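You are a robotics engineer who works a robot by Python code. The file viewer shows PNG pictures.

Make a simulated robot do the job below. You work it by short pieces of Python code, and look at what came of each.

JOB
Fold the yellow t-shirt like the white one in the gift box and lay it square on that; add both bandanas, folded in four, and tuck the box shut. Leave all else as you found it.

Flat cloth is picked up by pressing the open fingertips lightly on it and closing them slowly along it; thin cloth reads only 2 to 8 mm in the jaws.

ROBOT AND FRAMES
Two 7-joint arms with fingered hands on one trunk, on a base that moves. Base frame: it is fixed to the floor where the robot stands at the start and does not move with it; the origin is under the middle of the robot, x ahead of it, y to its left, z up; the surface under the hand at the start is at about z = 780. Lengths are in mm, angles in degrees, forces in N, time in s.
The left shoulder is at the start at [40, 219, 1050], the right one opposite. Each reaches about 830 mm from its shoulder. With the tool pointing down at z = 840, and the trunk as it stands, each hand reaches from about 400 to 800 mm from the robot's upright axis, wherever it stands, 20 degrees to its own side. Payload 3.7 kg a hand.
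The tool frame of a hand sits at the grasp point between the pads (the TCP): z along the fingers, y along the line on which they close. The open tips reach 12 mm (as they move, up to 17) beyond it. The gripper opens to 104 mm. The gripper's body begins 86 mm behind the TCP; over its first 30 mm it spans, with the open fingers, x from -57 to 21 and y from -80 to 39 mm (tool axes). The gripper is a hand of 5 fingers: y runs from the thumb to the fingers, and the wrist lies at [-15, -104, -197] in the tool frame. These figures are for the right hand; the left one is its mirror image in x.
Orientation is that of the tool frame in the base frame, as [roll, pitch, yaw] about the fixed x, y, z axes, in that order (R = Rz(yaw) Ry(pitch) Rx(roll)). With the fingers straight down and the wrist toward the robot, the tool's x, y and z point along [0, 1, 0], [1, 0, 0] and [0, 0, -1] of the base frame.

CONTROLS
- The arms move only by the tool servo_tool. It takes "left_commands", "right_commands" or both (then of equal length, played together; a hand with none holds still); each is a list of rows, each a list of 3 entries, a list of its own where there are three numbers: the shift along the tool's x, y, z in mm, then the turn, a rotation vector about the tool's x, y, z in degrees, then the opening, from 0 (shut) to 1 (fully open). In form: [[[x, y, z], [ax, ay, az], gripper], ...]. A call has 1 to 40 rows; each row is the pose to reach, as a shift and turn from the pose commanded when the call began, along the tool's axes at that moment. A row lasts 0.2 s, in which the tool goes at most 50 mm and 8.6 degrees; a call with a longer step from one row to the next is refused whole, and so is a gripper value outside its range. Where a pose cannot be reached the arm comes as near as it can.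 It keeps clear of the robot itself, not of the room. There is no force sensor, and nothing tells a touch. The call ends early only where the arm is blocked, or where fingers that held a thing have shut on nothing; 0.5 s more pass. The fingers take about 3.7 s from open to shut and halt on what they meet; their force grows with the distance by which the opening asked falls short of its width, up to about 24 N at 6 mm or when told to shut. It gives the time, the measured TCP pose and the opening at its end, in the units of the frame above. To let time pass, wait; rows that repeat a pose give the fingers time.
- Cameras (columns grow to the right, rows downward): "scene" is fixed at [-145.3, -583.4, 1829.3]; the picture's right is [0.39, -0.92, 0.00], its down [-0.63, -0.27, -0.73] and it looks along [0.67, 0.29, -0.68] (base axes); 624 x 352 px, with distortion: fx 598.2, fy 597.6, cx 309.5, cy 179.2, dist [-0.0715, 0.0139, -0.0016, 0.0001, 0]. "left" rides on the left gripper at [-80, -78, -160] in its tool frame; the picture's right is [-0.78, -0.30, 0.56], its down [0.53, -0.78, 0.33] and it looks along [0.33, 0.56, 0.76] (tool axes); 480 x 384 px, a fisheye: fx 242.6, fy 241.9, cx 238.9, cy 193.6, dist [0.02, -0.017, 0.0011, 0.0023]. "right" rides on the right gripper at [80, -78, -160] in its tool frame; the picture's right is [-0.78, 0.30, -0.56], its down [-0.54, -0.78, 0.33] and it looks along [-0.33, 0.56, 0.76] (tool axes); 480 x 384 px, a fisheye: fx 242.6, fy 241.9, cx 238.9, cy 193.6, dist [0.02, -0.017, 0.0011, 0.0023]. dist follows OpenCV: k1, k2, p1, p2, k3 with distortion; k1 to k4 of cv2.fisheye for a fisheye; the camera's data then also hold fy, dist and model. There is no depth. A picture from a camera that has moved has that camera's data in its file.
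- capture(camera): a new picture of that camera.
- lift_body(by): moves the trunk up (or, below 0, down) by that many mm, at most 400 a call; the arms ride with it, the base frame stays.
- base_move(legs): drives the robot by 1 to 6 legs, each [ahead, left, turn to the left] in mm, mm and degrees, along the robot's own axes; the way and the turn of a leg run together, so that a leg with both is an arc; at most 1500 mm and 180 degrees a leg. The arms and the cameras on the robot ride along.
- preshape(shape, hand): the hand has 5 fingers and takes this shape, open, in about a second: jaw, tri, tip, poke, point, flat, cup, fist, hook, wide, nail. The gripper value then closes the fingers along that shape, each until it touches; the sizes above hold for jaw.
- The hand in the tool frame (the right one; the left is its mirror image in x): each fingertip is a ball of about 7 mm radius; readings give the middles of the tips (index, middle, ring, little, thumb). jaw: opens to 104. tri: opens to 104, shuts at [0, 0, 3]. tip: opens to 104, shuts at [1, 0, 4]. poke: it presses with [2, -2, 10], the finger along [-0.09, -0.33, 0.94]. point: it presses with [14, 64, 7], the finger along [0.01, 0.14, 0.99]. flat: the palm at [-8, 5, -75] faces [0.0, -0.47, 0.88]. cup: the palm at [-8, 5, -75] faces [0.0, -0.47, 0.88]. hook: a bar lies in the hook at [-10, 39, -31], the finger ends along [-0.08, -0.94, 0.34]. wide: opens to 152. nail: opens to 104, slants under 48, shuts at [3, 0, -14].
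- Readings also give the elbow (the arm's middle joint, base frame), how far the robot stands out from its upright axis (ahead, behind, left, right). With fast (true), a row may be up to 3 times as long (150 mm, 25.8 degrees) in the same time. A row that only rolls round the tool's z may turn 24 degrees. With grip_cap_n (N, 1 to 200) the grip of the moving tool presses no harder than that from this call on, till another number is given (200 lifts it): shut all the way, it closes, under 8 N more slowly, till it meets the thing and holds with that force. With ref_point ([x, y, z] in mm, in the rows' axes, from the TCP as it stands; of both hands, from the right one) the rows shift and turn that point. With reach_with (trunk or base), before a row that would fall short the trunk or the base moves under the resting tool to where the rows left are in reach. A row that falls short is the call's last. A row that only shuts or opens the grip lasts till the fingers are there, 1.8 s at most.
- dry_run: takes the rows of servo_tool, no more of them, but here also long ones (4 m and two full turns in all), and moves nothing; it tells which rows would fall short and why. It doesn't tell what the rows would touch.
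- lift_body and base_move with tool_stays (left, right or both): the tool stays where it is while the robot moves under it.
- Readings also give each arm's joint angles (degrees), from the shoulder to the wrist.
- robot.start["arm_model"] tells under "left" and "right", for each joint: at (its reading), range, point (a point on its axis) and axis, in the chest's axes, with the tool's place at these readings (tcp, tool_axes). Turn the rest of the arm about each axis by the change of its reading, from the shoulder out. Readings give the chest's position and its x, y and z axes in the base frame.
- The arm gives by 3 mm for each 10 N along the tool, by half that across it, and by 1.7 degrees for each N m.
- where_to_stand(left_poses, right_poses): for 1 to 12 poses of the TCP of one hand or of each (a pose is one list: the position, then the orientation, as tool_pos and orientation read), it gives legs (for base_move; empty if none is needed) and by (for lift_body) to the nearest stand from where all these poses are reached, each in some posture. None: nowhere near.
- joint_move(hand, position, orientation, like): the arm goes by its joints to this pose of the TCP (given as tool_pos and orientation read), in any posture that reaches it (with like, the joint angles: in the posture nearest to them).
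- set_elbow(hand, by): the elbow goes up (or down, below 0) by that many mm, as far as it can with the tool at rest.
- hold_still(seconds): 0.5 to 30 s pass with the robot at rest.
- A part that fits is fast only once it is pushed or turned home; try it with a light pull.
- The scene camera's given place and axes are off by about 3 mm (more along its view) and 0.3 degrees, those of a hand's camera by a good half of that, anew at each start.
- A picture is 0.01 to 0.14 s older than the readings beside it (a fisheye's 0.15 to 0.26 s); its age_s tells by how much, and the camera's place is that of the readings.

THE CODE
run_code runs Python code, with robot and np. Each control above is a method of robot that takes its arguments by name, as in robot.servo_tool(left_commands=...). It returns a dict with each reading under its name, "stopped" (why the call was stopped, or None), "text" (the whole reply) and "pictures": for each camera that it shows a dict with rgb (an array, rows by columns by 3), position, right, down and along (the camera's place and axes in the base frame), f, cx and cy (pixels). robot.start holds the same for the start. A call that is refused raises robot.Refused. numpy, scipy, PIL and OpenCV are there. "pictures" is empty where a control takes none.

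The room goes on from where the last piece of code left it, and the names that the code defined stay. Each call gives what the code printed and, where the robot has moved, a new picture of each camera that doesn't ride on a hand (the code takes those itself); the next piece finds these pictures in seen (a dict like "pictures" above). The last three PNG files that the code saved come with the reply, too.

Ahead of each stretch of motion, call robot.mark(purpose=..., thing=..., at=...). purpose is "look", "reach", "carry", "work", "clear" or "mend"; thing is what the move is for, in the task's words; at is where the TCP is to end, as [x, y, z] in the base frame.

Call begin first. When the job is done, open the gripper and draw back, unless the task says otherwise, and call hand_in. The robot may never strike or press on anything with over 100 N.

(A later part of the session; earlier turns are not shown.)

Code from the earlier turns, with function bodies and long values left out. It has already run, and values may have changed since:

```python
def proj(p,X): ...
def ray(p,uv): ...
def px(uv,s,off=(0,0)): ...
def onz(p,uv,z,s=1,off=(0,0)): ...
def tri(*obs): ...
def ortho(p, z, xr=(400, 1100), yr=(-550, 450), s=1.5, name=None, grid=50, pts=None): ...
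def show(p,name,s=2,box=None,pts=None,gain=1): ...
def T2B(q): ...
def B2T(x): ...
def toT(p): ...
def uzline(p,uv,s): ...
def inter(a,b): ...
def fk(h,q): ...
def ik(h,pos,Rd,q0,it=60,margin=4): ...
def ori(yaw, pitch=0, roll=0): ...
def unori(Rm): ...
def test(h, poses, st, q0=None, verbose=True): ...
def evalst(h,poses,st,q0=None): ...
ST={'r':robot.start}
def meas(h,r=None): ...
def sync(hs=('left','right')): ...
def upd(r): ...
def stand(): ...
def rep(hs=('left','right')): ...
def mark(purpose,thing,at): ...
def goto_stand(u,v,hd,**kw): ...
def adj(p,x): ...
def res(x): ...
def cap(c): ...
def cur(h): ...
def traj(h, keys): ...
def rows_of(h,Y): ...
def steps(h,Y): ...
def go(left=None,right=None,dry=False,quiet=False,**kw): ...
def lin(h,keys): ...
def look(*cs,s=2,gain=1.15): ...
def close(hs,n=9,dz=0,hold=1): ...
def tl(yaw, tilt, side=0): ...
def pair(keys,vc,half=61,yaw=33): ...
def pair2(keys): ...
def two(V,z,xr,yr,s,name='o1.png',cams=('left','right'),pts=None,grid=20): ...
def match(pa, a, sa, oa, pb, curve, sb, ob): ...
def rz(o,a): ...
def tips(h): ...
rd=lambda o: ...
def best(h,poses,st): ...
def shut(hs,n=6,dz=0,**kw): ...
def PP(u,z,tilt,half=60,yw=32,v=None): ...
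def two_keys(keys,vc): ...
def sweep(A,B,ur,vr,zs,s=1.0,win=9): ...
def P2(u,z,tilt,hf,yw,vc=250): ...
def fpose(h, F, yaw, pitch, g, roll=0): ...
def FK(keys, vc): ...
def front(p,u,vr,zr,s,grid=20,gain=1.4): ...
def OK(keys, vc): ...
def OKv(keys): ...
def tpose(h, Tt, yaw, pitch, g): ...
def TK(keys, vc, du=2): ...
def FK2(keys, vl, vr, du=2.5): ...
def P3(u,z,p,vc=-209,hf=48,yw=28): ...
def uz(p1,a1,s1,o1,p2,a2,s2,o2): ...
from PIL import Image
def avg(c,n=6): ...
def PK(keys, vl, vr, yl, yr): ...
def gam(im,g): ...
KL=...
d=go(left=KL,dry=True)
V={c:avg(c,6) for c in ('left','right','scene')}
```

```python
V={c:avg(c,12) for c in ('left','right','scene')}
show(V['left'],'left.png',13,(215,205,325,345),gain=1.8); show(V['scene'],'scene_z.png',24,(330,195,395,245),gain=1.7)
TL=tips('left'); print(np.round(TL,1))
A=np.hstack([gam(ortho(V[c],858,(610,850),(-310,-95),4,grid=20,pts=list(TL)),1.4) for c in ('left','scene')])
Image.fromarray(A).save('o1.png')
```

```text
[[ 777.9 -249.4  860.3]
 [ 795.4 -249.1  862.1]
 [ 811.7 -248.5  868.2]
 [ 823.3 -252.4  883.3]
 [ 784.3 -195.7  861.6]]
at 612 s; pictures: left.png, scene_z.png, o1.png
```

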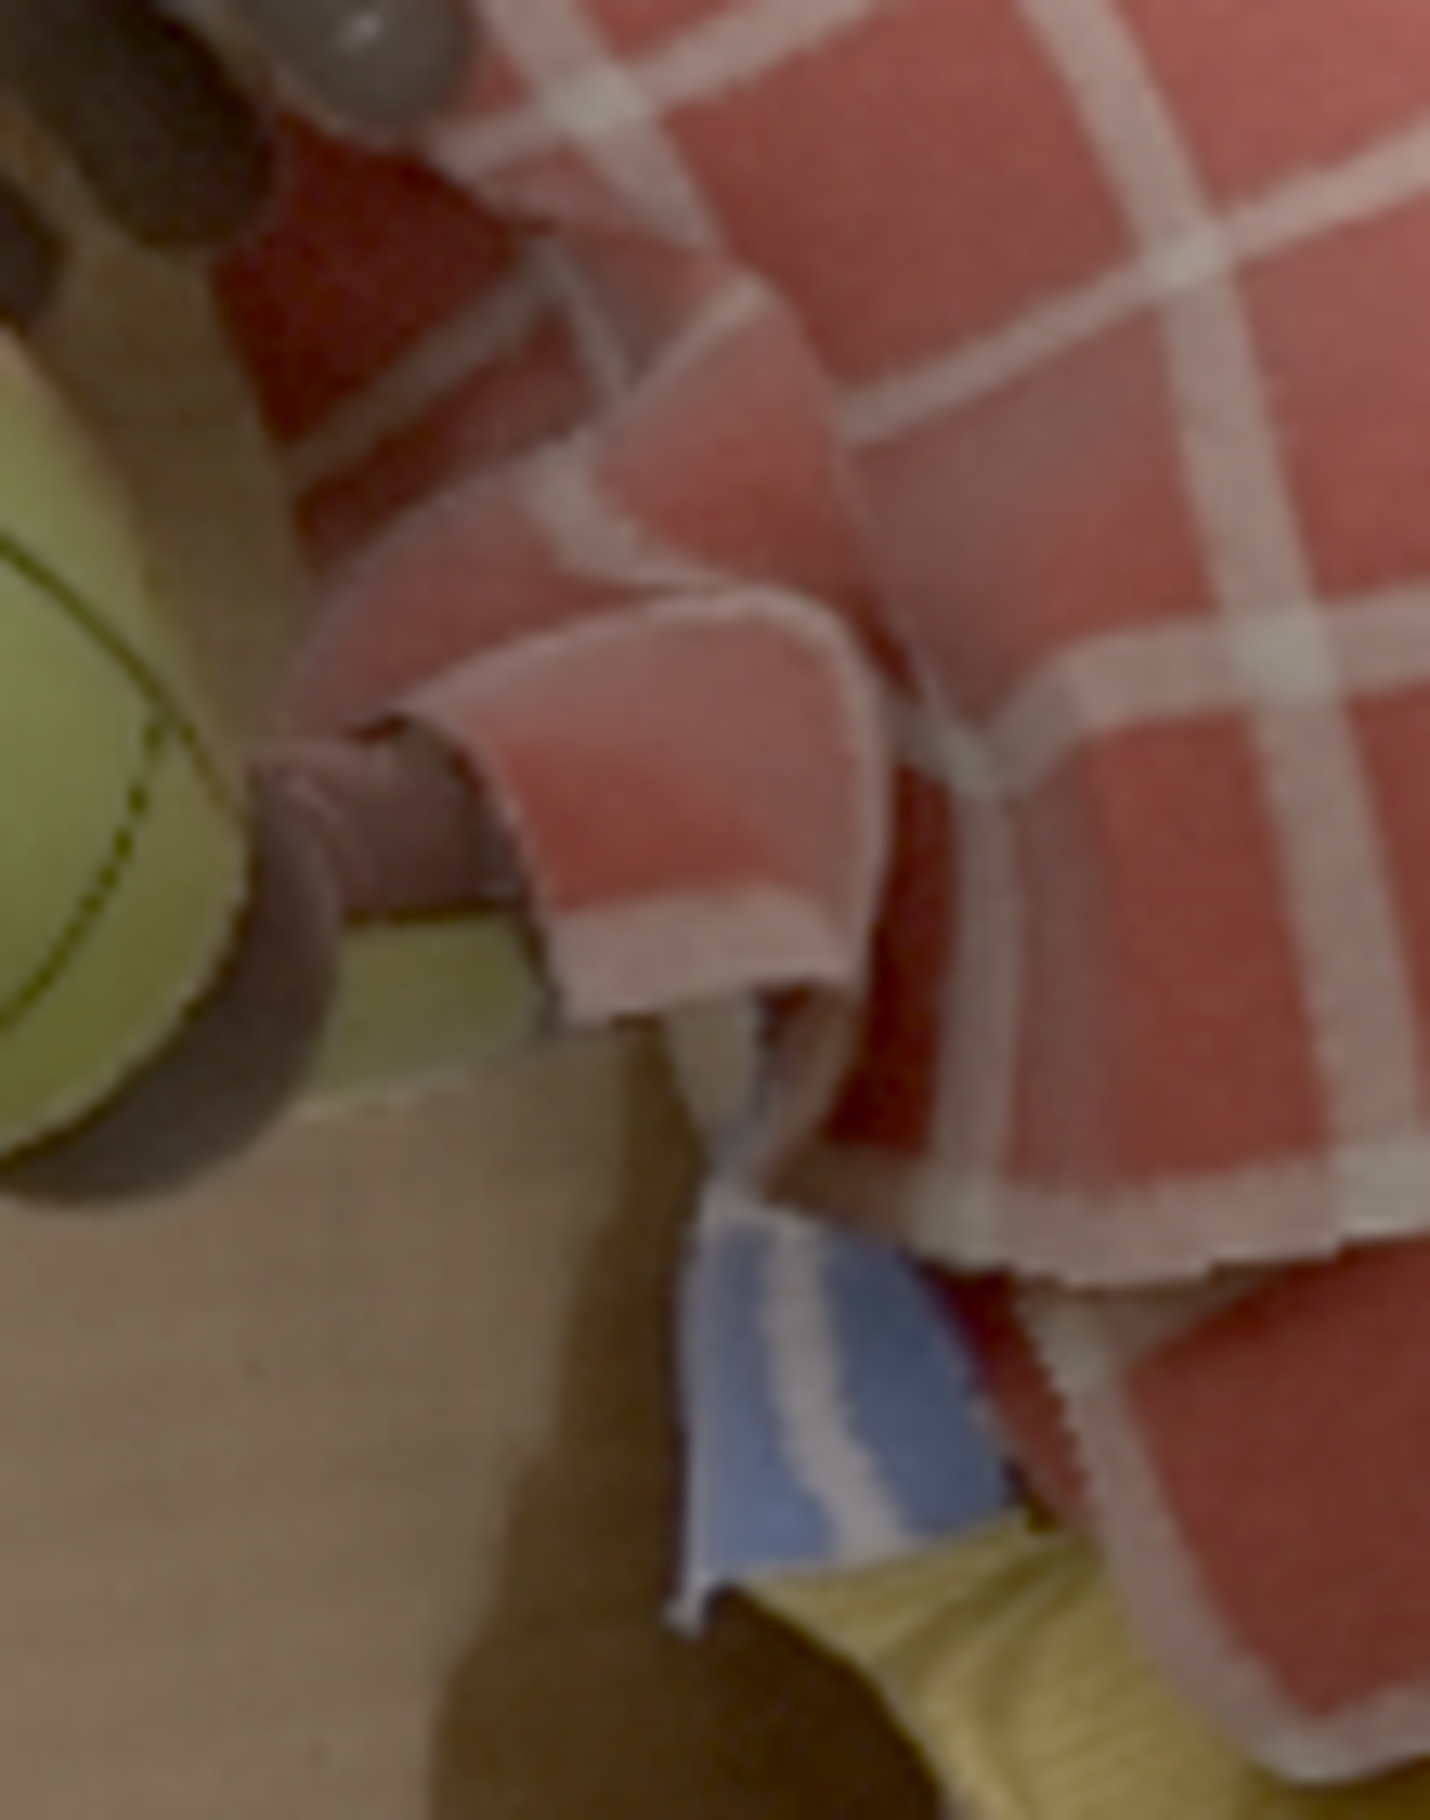

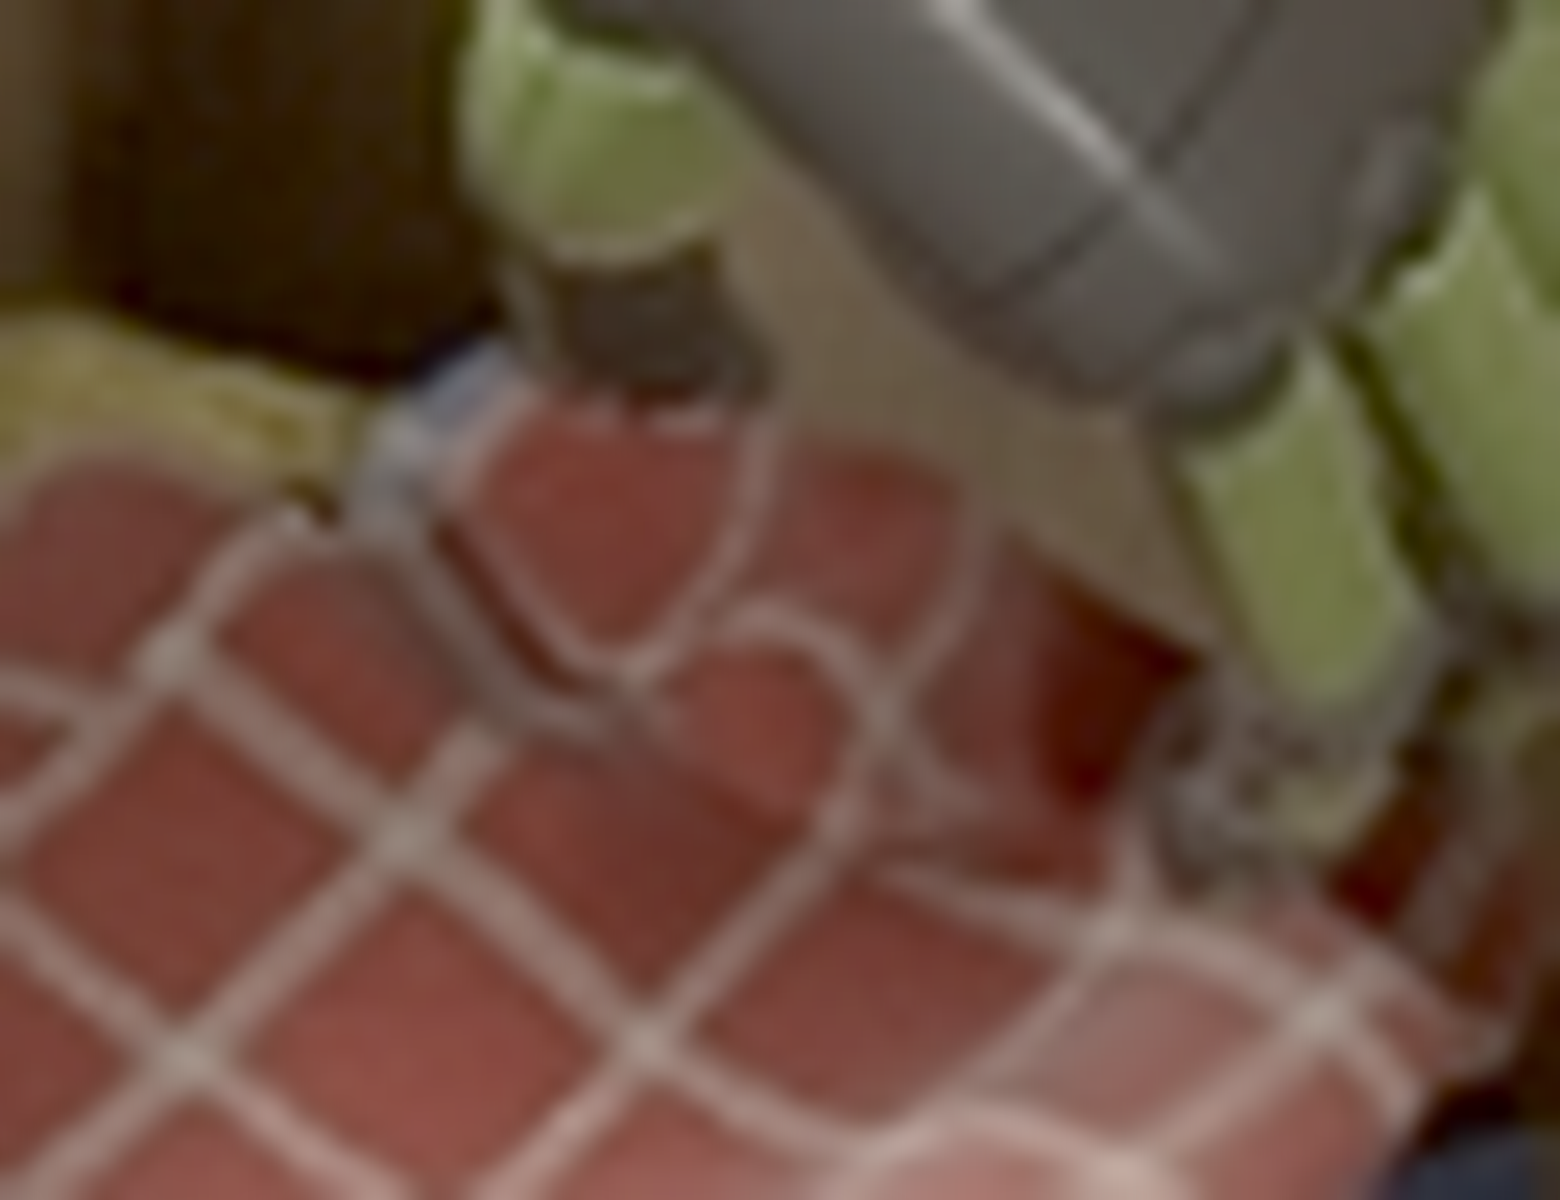

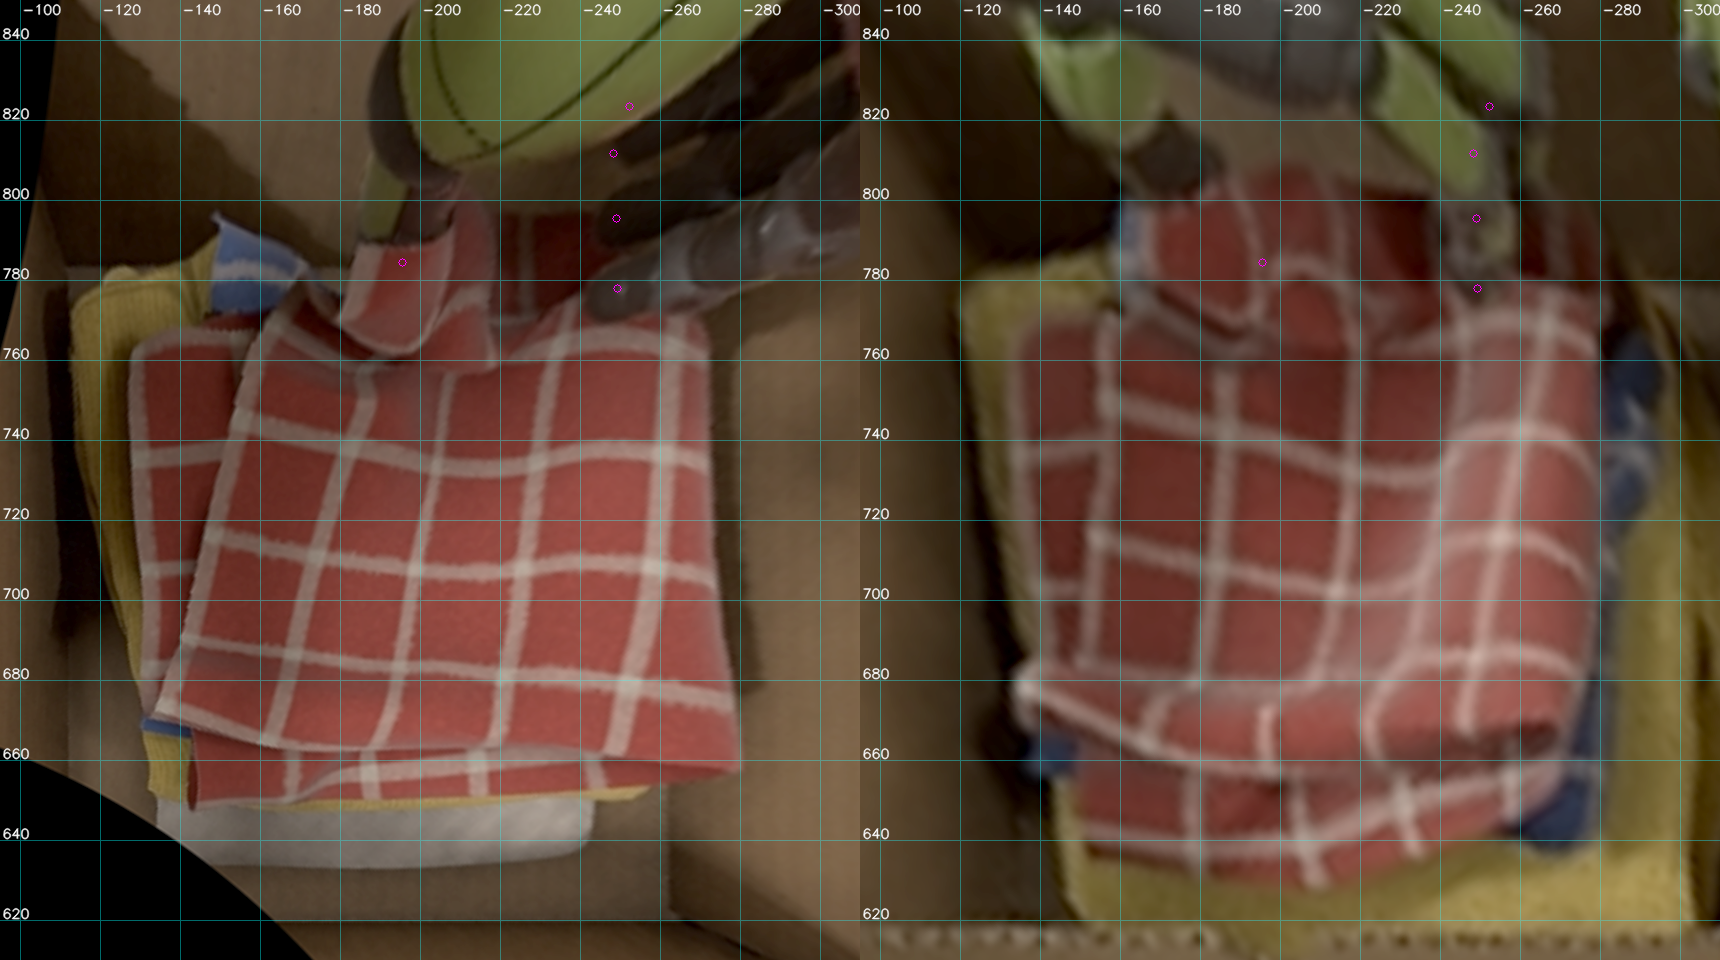

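```python
KL=[(2,[792,-217,868,-90,0,15,.38]),(5,[792,-211,905,-90,0,16,.38]),(9,[765,-185,965,-82,2,10,.34])]
mark('clear','red bandana',(765,-185,965))
r=go(left=KL)
V={c:avg(c,8) for c in ('left','right','scene')}
show(V['left'],'left.png',6,(200,130,440,370),gain=1.5); show(V['scene'],'scene_z.png',14,(295,190,405,295),gain=1.4)
A=np.hstack([gam(ortho(V[c],856,(610,850),(-310,-95),4,grid=20),1.4) for c in ('left','scene')])
Image.fromarray(A).save('o1.png')
```

```text
t 614.8 stopped None stand [ 201.9  -57.   -12.2 1149.1]
  left [ 765.4 -184.6  965.3] [-81.8   2.    9.9] w 34.3 | meas-cmd [0.4 0.4 0.3] q [ 90  23 -87  80  90 -52 -17] elb [ 600.  190. 1149.]
  wall 32s
at 615 s; pictures: scene, left.png, scene_z.png, o1.png
```

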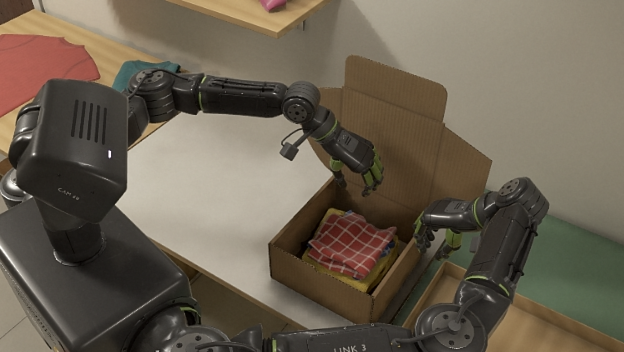

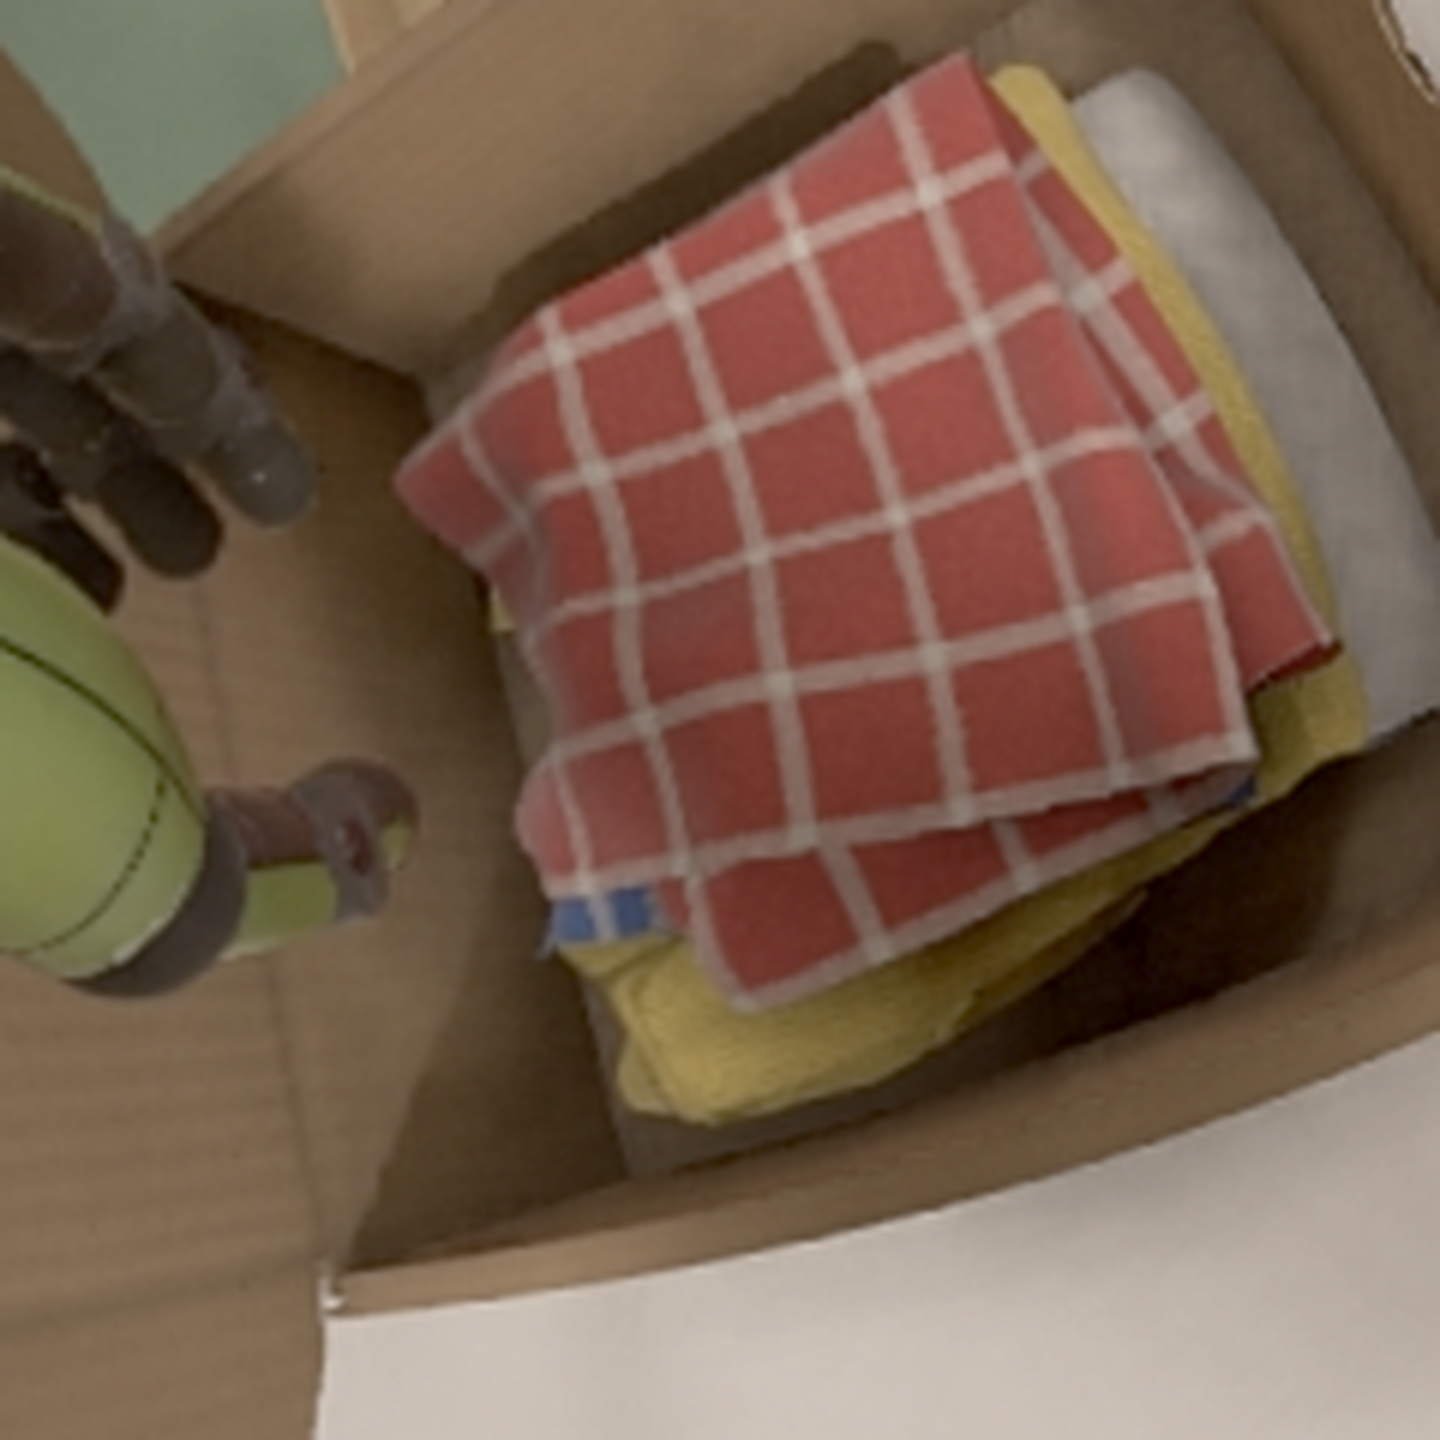

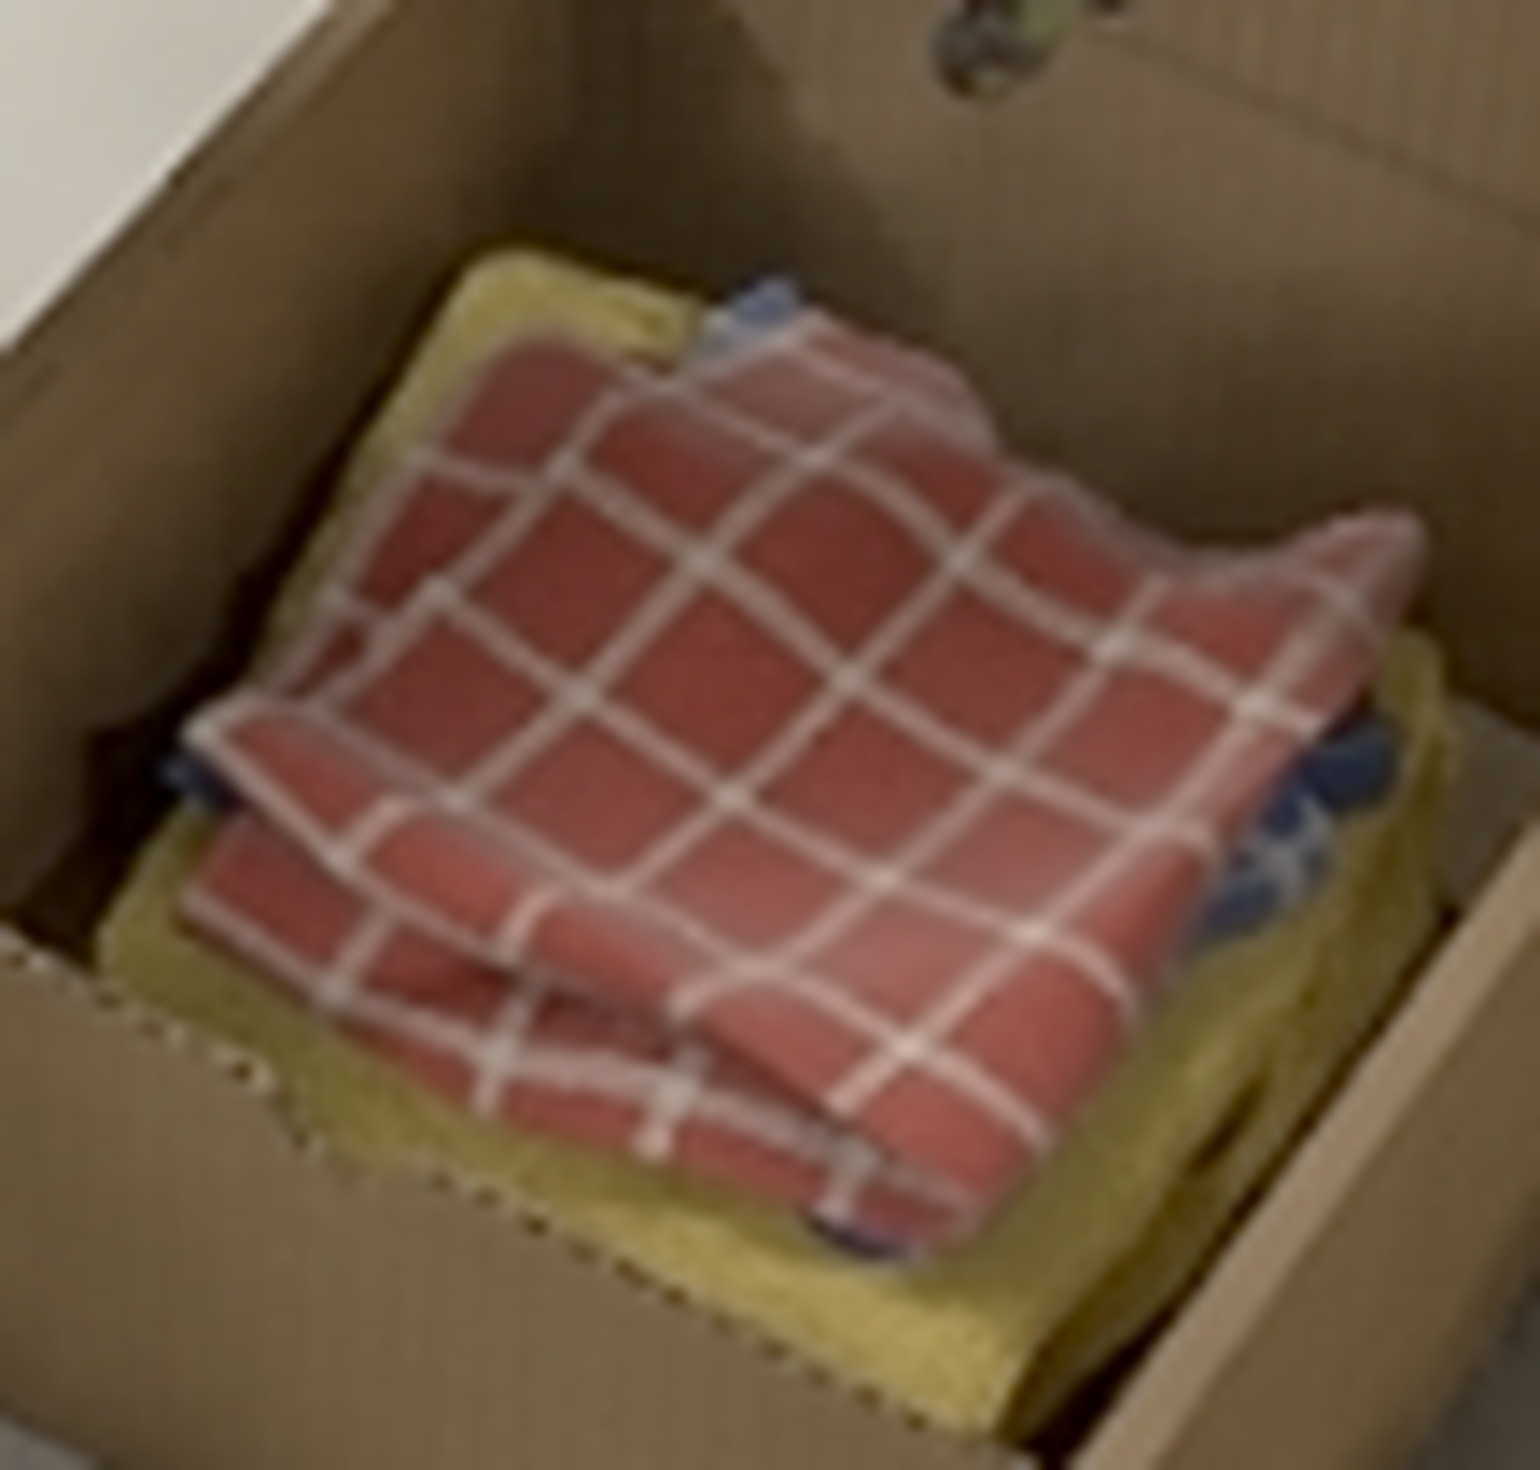

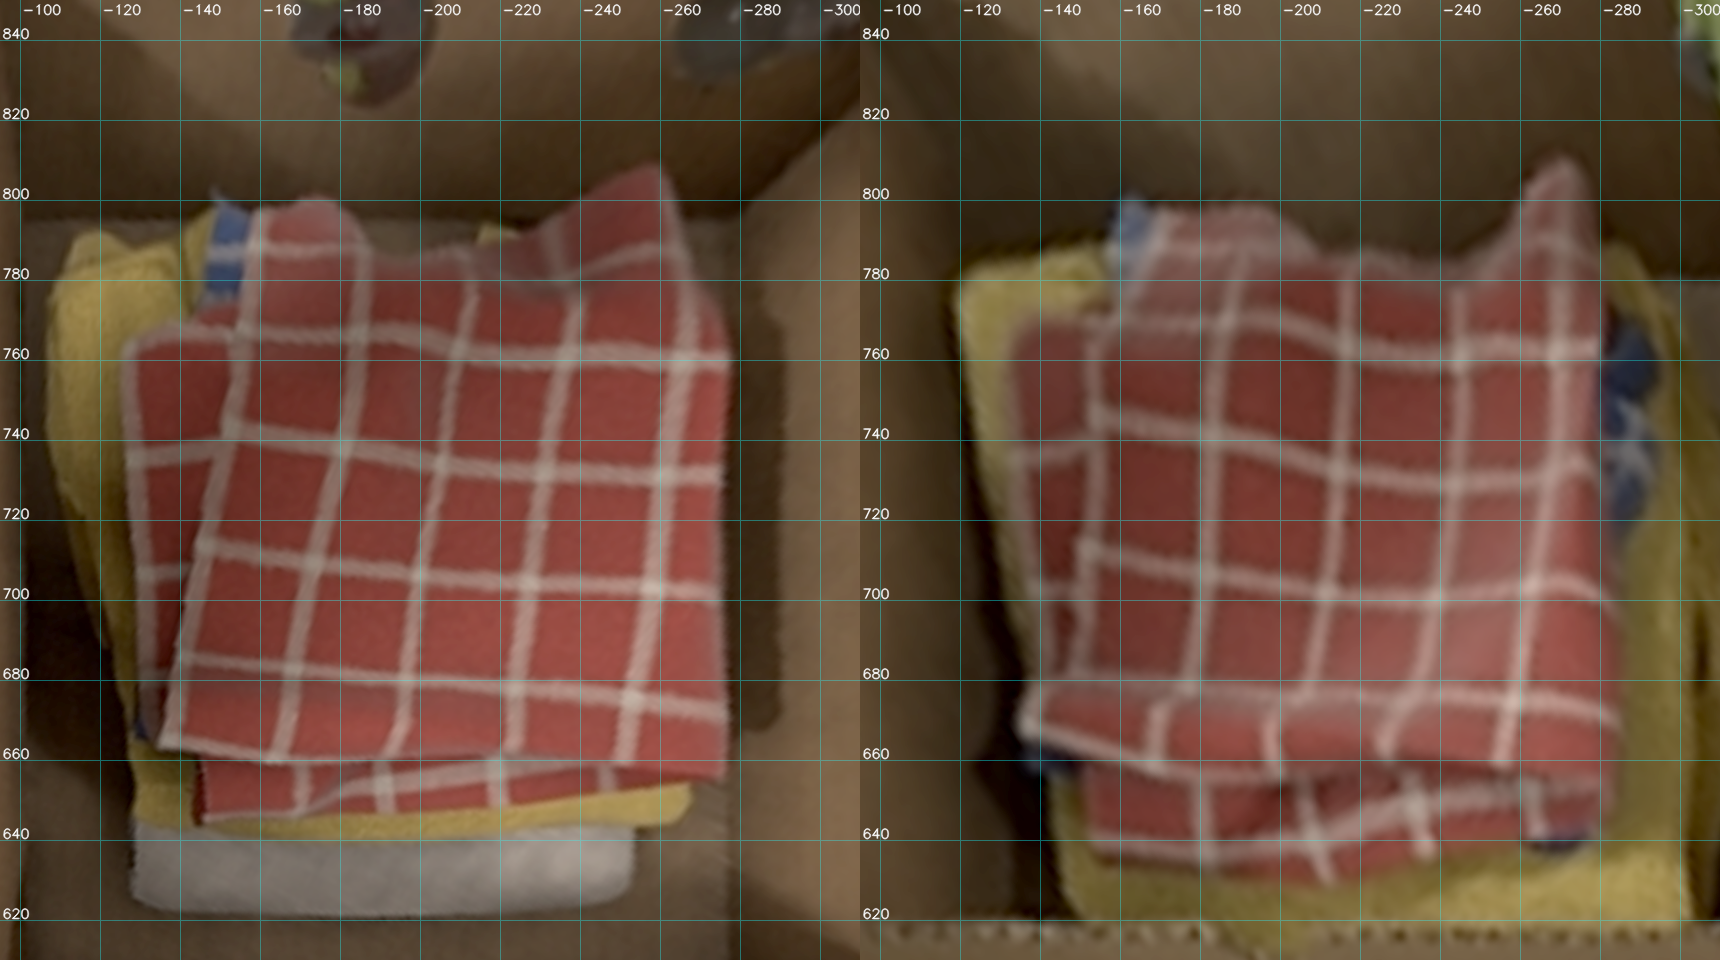

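```python
oL=(200,130);oS=(295,190)
for n,a,b in [('x735,-180',(780,685),(705,563)),('x733,-206',(760,553),(848,678)),('x732,-232',(725,433),(1003,773)),('x762,-236',(595,472),(1118,645)),('x766,-185',(648,720),(818,458)),('x763,-210',(628,597),(962,555)),('x731,-260',(678,300),(1145,838)),('x675,-253',(930,190),(912,1048)),('x680,-197',(1035,467),(620,888)),('inner corner',(745,1005),(535,335)),('top nearleft',(1250,752),(190,735)),('bottom nearleft',(1335,648),(185,905)),('crest far',(400,480),(1400,520)),('crest near',(965,55),(985,1200)),('blue far corner',(548,950),(790,285)),('top edge line',(590,885),(790,345))]:
    print(n,tri((V['left'],a,6,oL),(V['scene'],b,14,oS)))
```

```text
x735,-180 (array([ 740.6, -182. ,  853.8]), [1.7, 1.7])
x733,-206 (array([ 738.4, -209.8,  846.1]), [1.6, 1.6])
x732,-232 (array([ 738. , -238. ,  841.8]), [1.6, 1.6])
x762,-236 (array([ 766.6, -242.1,  846.9]), [1.6, 1.6])
x766,-185 (array([ 768.5, -186. ,  854.8]), [1.9, 1.9])
x763,-210 (array([ 767.7, -213. ,  848.9]), [2.0, 2.0])
x731,-260 (array([ 733.6, -265.7,  849.6]), [0.6, 0.6])
x675,-253 (array([ 676.3, -256.7,  851.6]), [1.4, 1.4])
x680,-197 (array([ 682.9, -201. ,  844.9]), [2.5, 2.5])
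inner corner (array([ 770.7, -129.6,  847.1]), [4.3, 4.3])
top nearleft (array([ 664.6, -136.2,  858. ]), [1.1, 1.1])
bottom nearleft (array([ 645.7, -147.1,  843.8]), [1.7, 1.7])
crest far (array([ 816.7, -265.9,  844. ]), [1.7, 1.7])
crest near (array([ 657.4, -279.3,  851. ]), [2.1, 2.1])
blue far corner (array([ 817.7, -152.7,  832. ]), [2.5, 2.5])
top edge line (array([ 800.2, -162.4,  838.4]), [2.7, 2.7])
at 615 s; pictures: none, as the robot has not moved
```

```python
KL=[(5,[760,-197,880,-86,0,2,.25]),(8,[759,-197,851.5,-86,0,2,.25]),(9,[758,-196,851.5,-86,0,2,.25]),(14,[738,-179,851.5,-86,0,2,.25])]
mark('work','red bandana',(738,-179,851.5))
r=go(left=KL)
V={c:avg(c,8) for c in ('left','right','scene')}
show(V['left'],'left.png',4,(160,60,480,384),gain=1.5); show(V['scene'],'scene_z.png',14,(295,190,405,295),gain=1.4)
A=np.hstack([gam(ortho(V[c],848,(610,850),(-310,-95),4,grid=20),1.4) for c in ('left','scene')])
Image.fromarray(A).save('o1.png')
```

```text
t 618.1 stopped None stand [ 201.9  -57.   -12.2 1149.5]
  left [ 737.8 -178.5  851.6] [-85.9  -0.    2.2] w 26.7 | meas-cmd [-0.2  0.5  0.1] q [ 78  22 -88  75  94 -49 -27] elb [ 595.  183. 1086.]
  wall 37s
at 618 s; pictures: scene, left.png, scene_z.png, o1.png
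```

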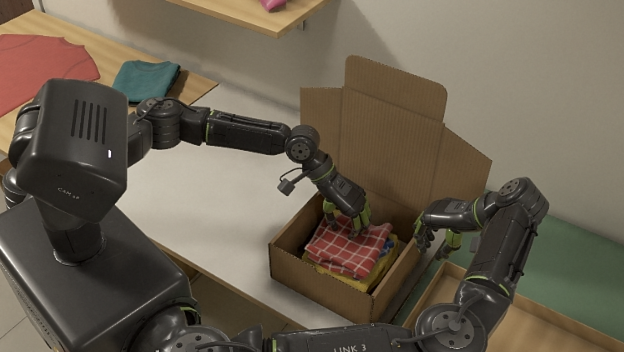

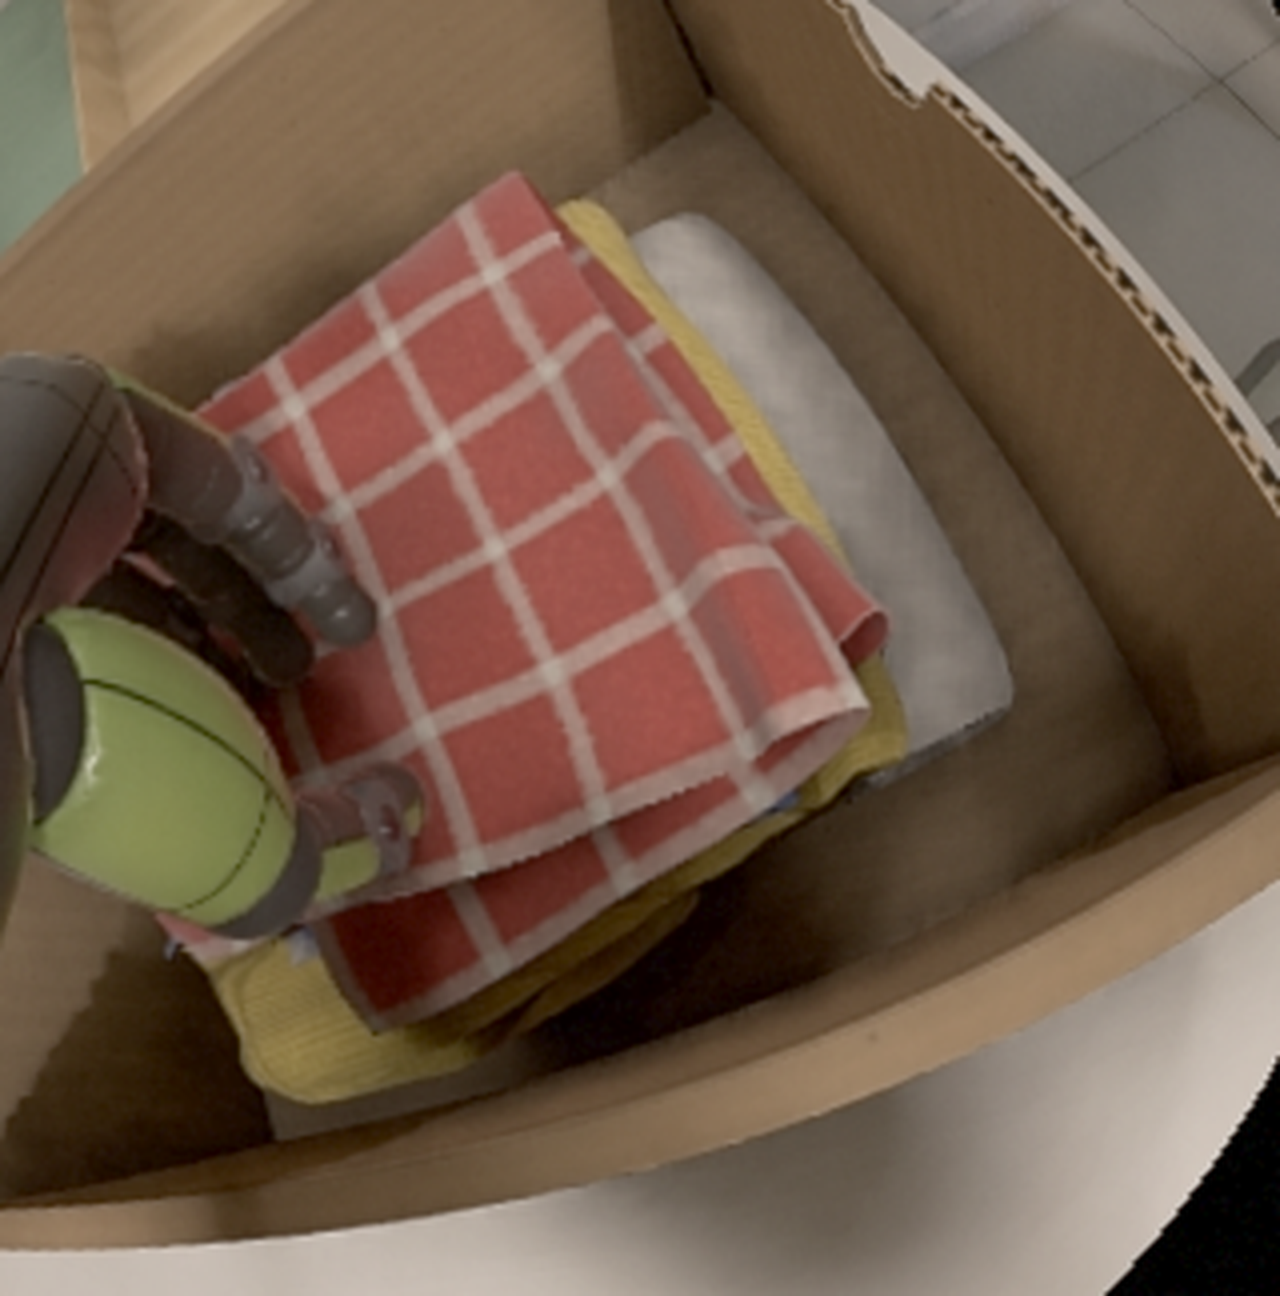

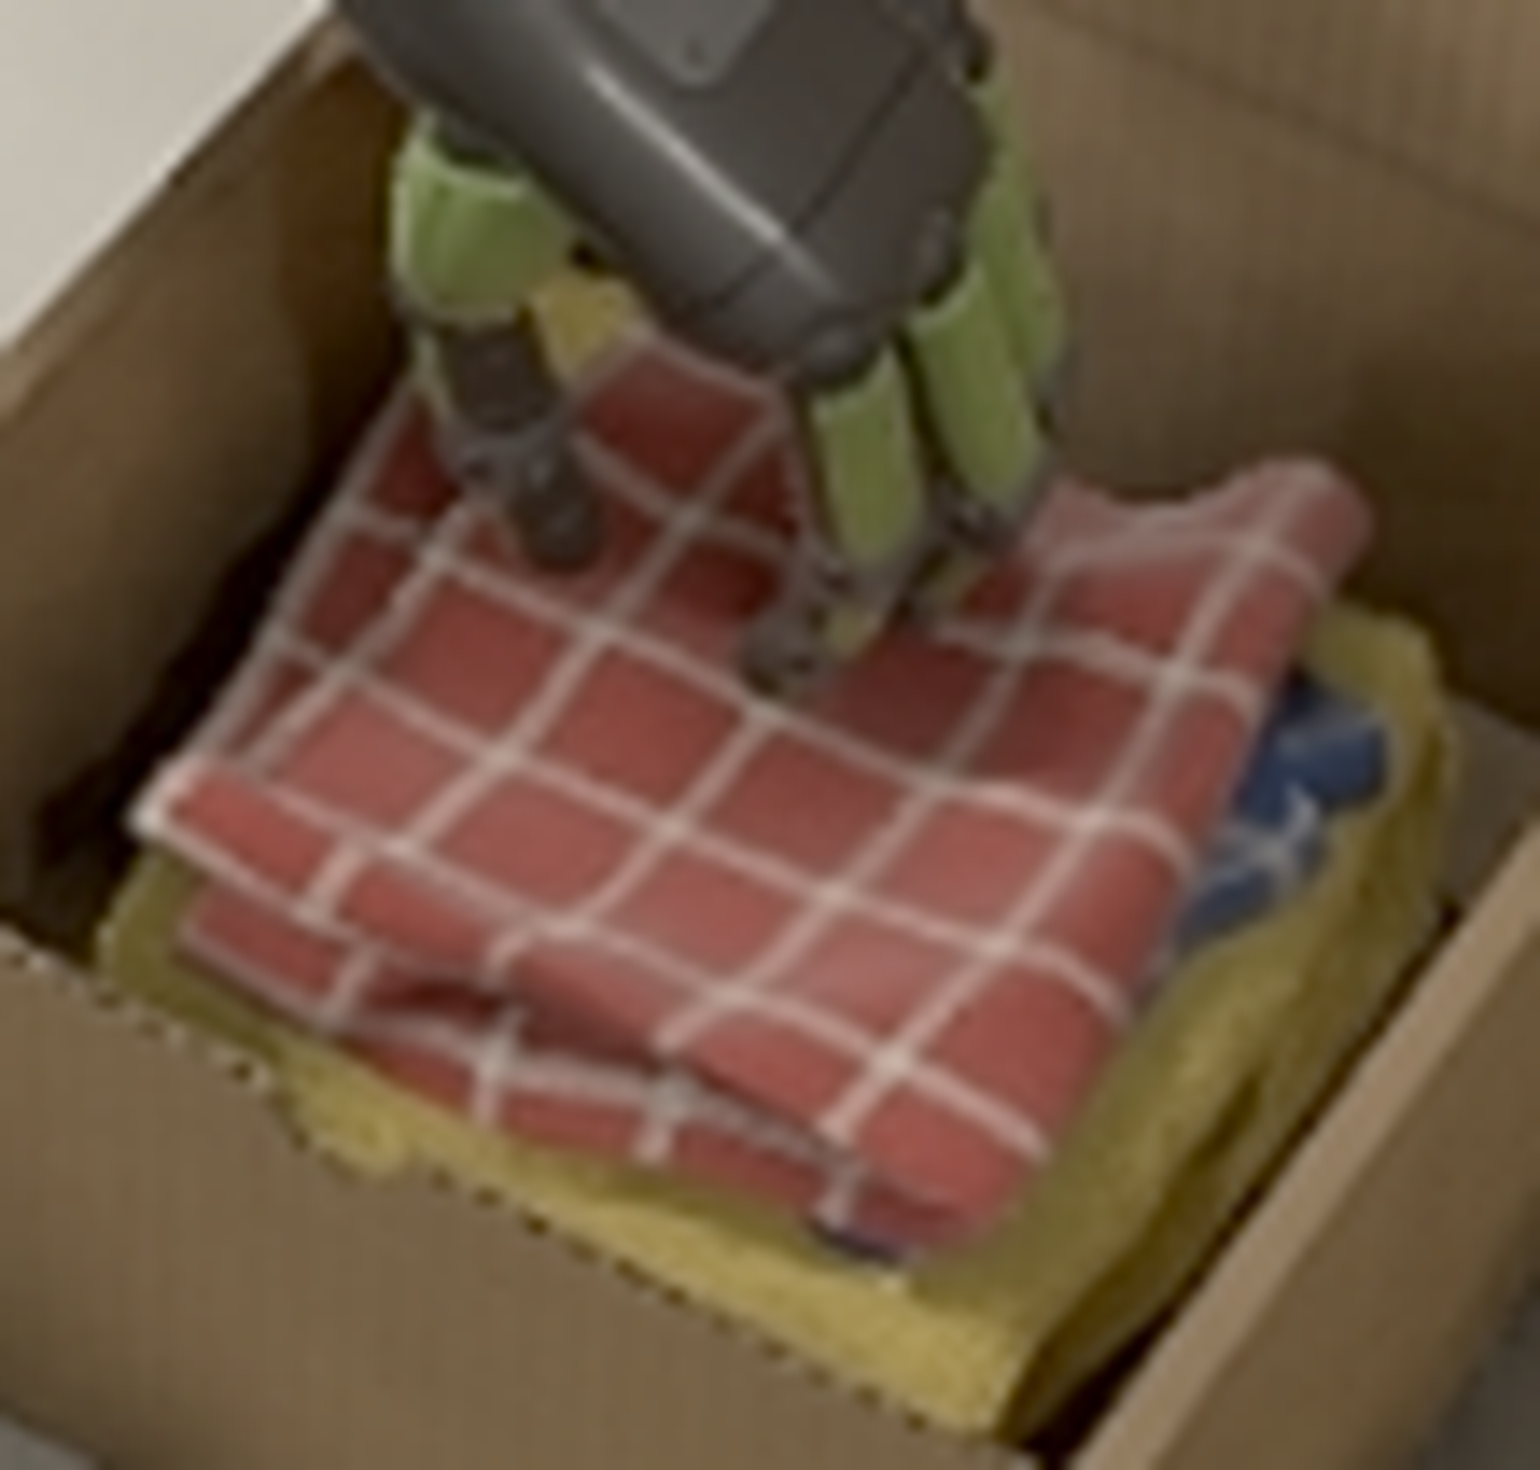

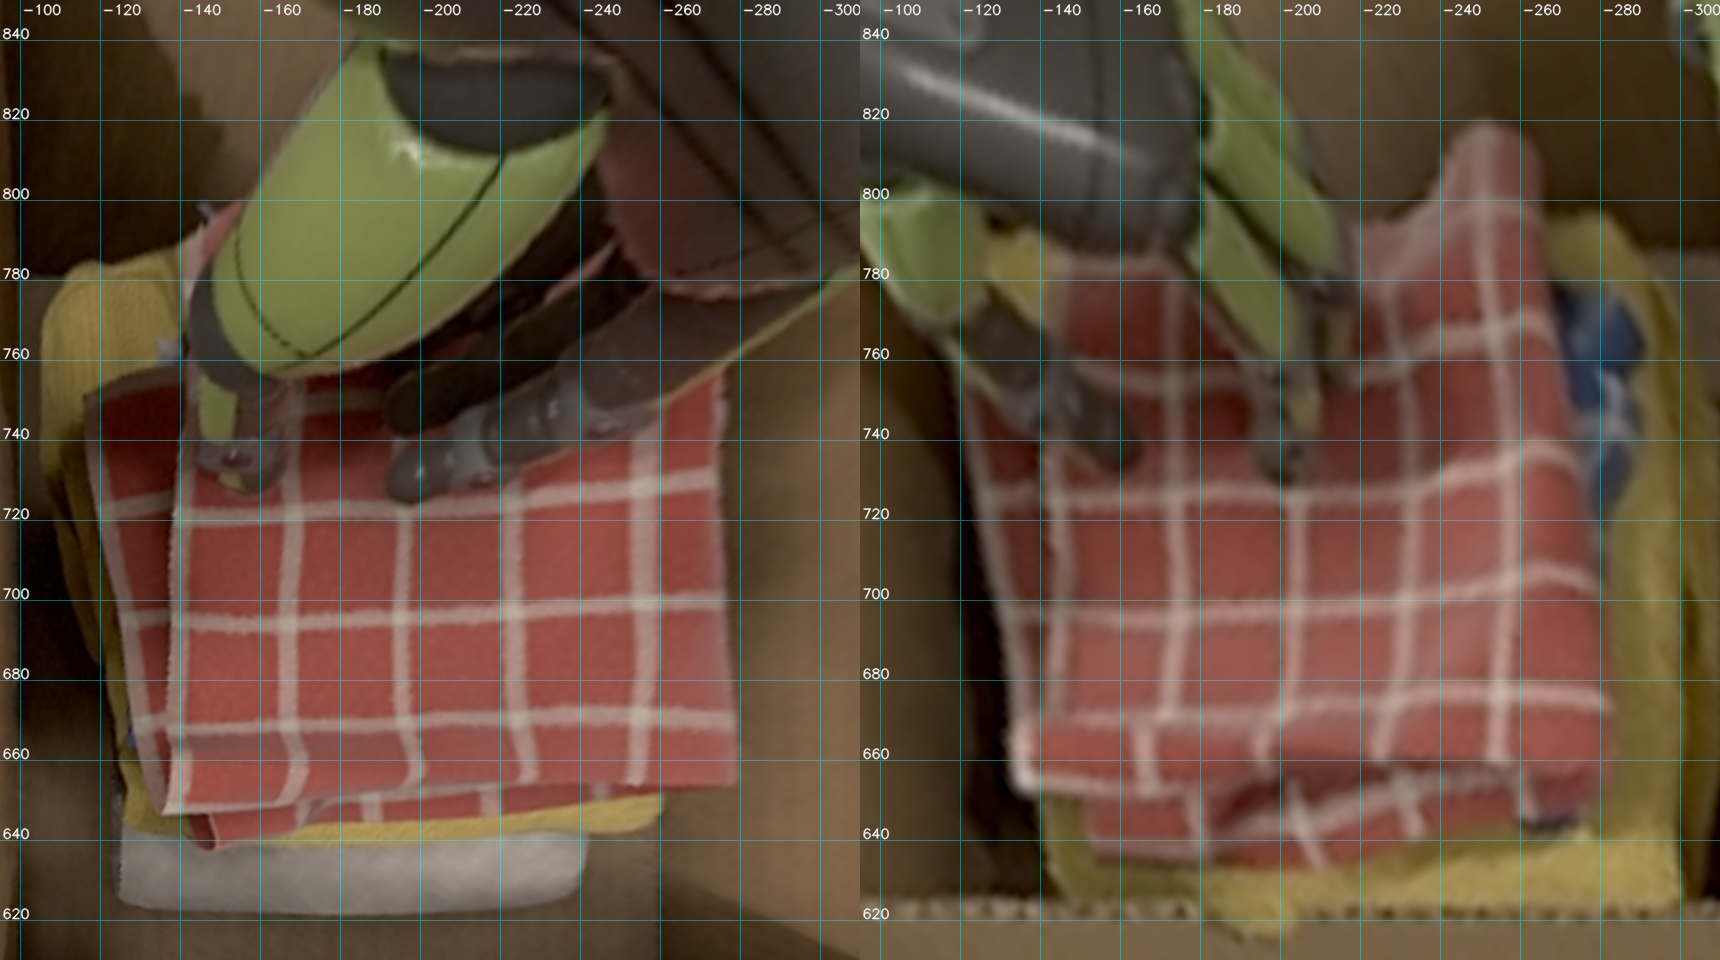

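```python
S0=avg('scene',12)
im=front(S0,846,(-450,40),(870,1260),3)
Image.fromarray(gam(im,1.3)).save('o1.png')
show(S0,'scene_z.png',6,(270,40,510,260),gain=1.2)
```

```text
at 618 s; pictures: o1.png, scene_z.png
```

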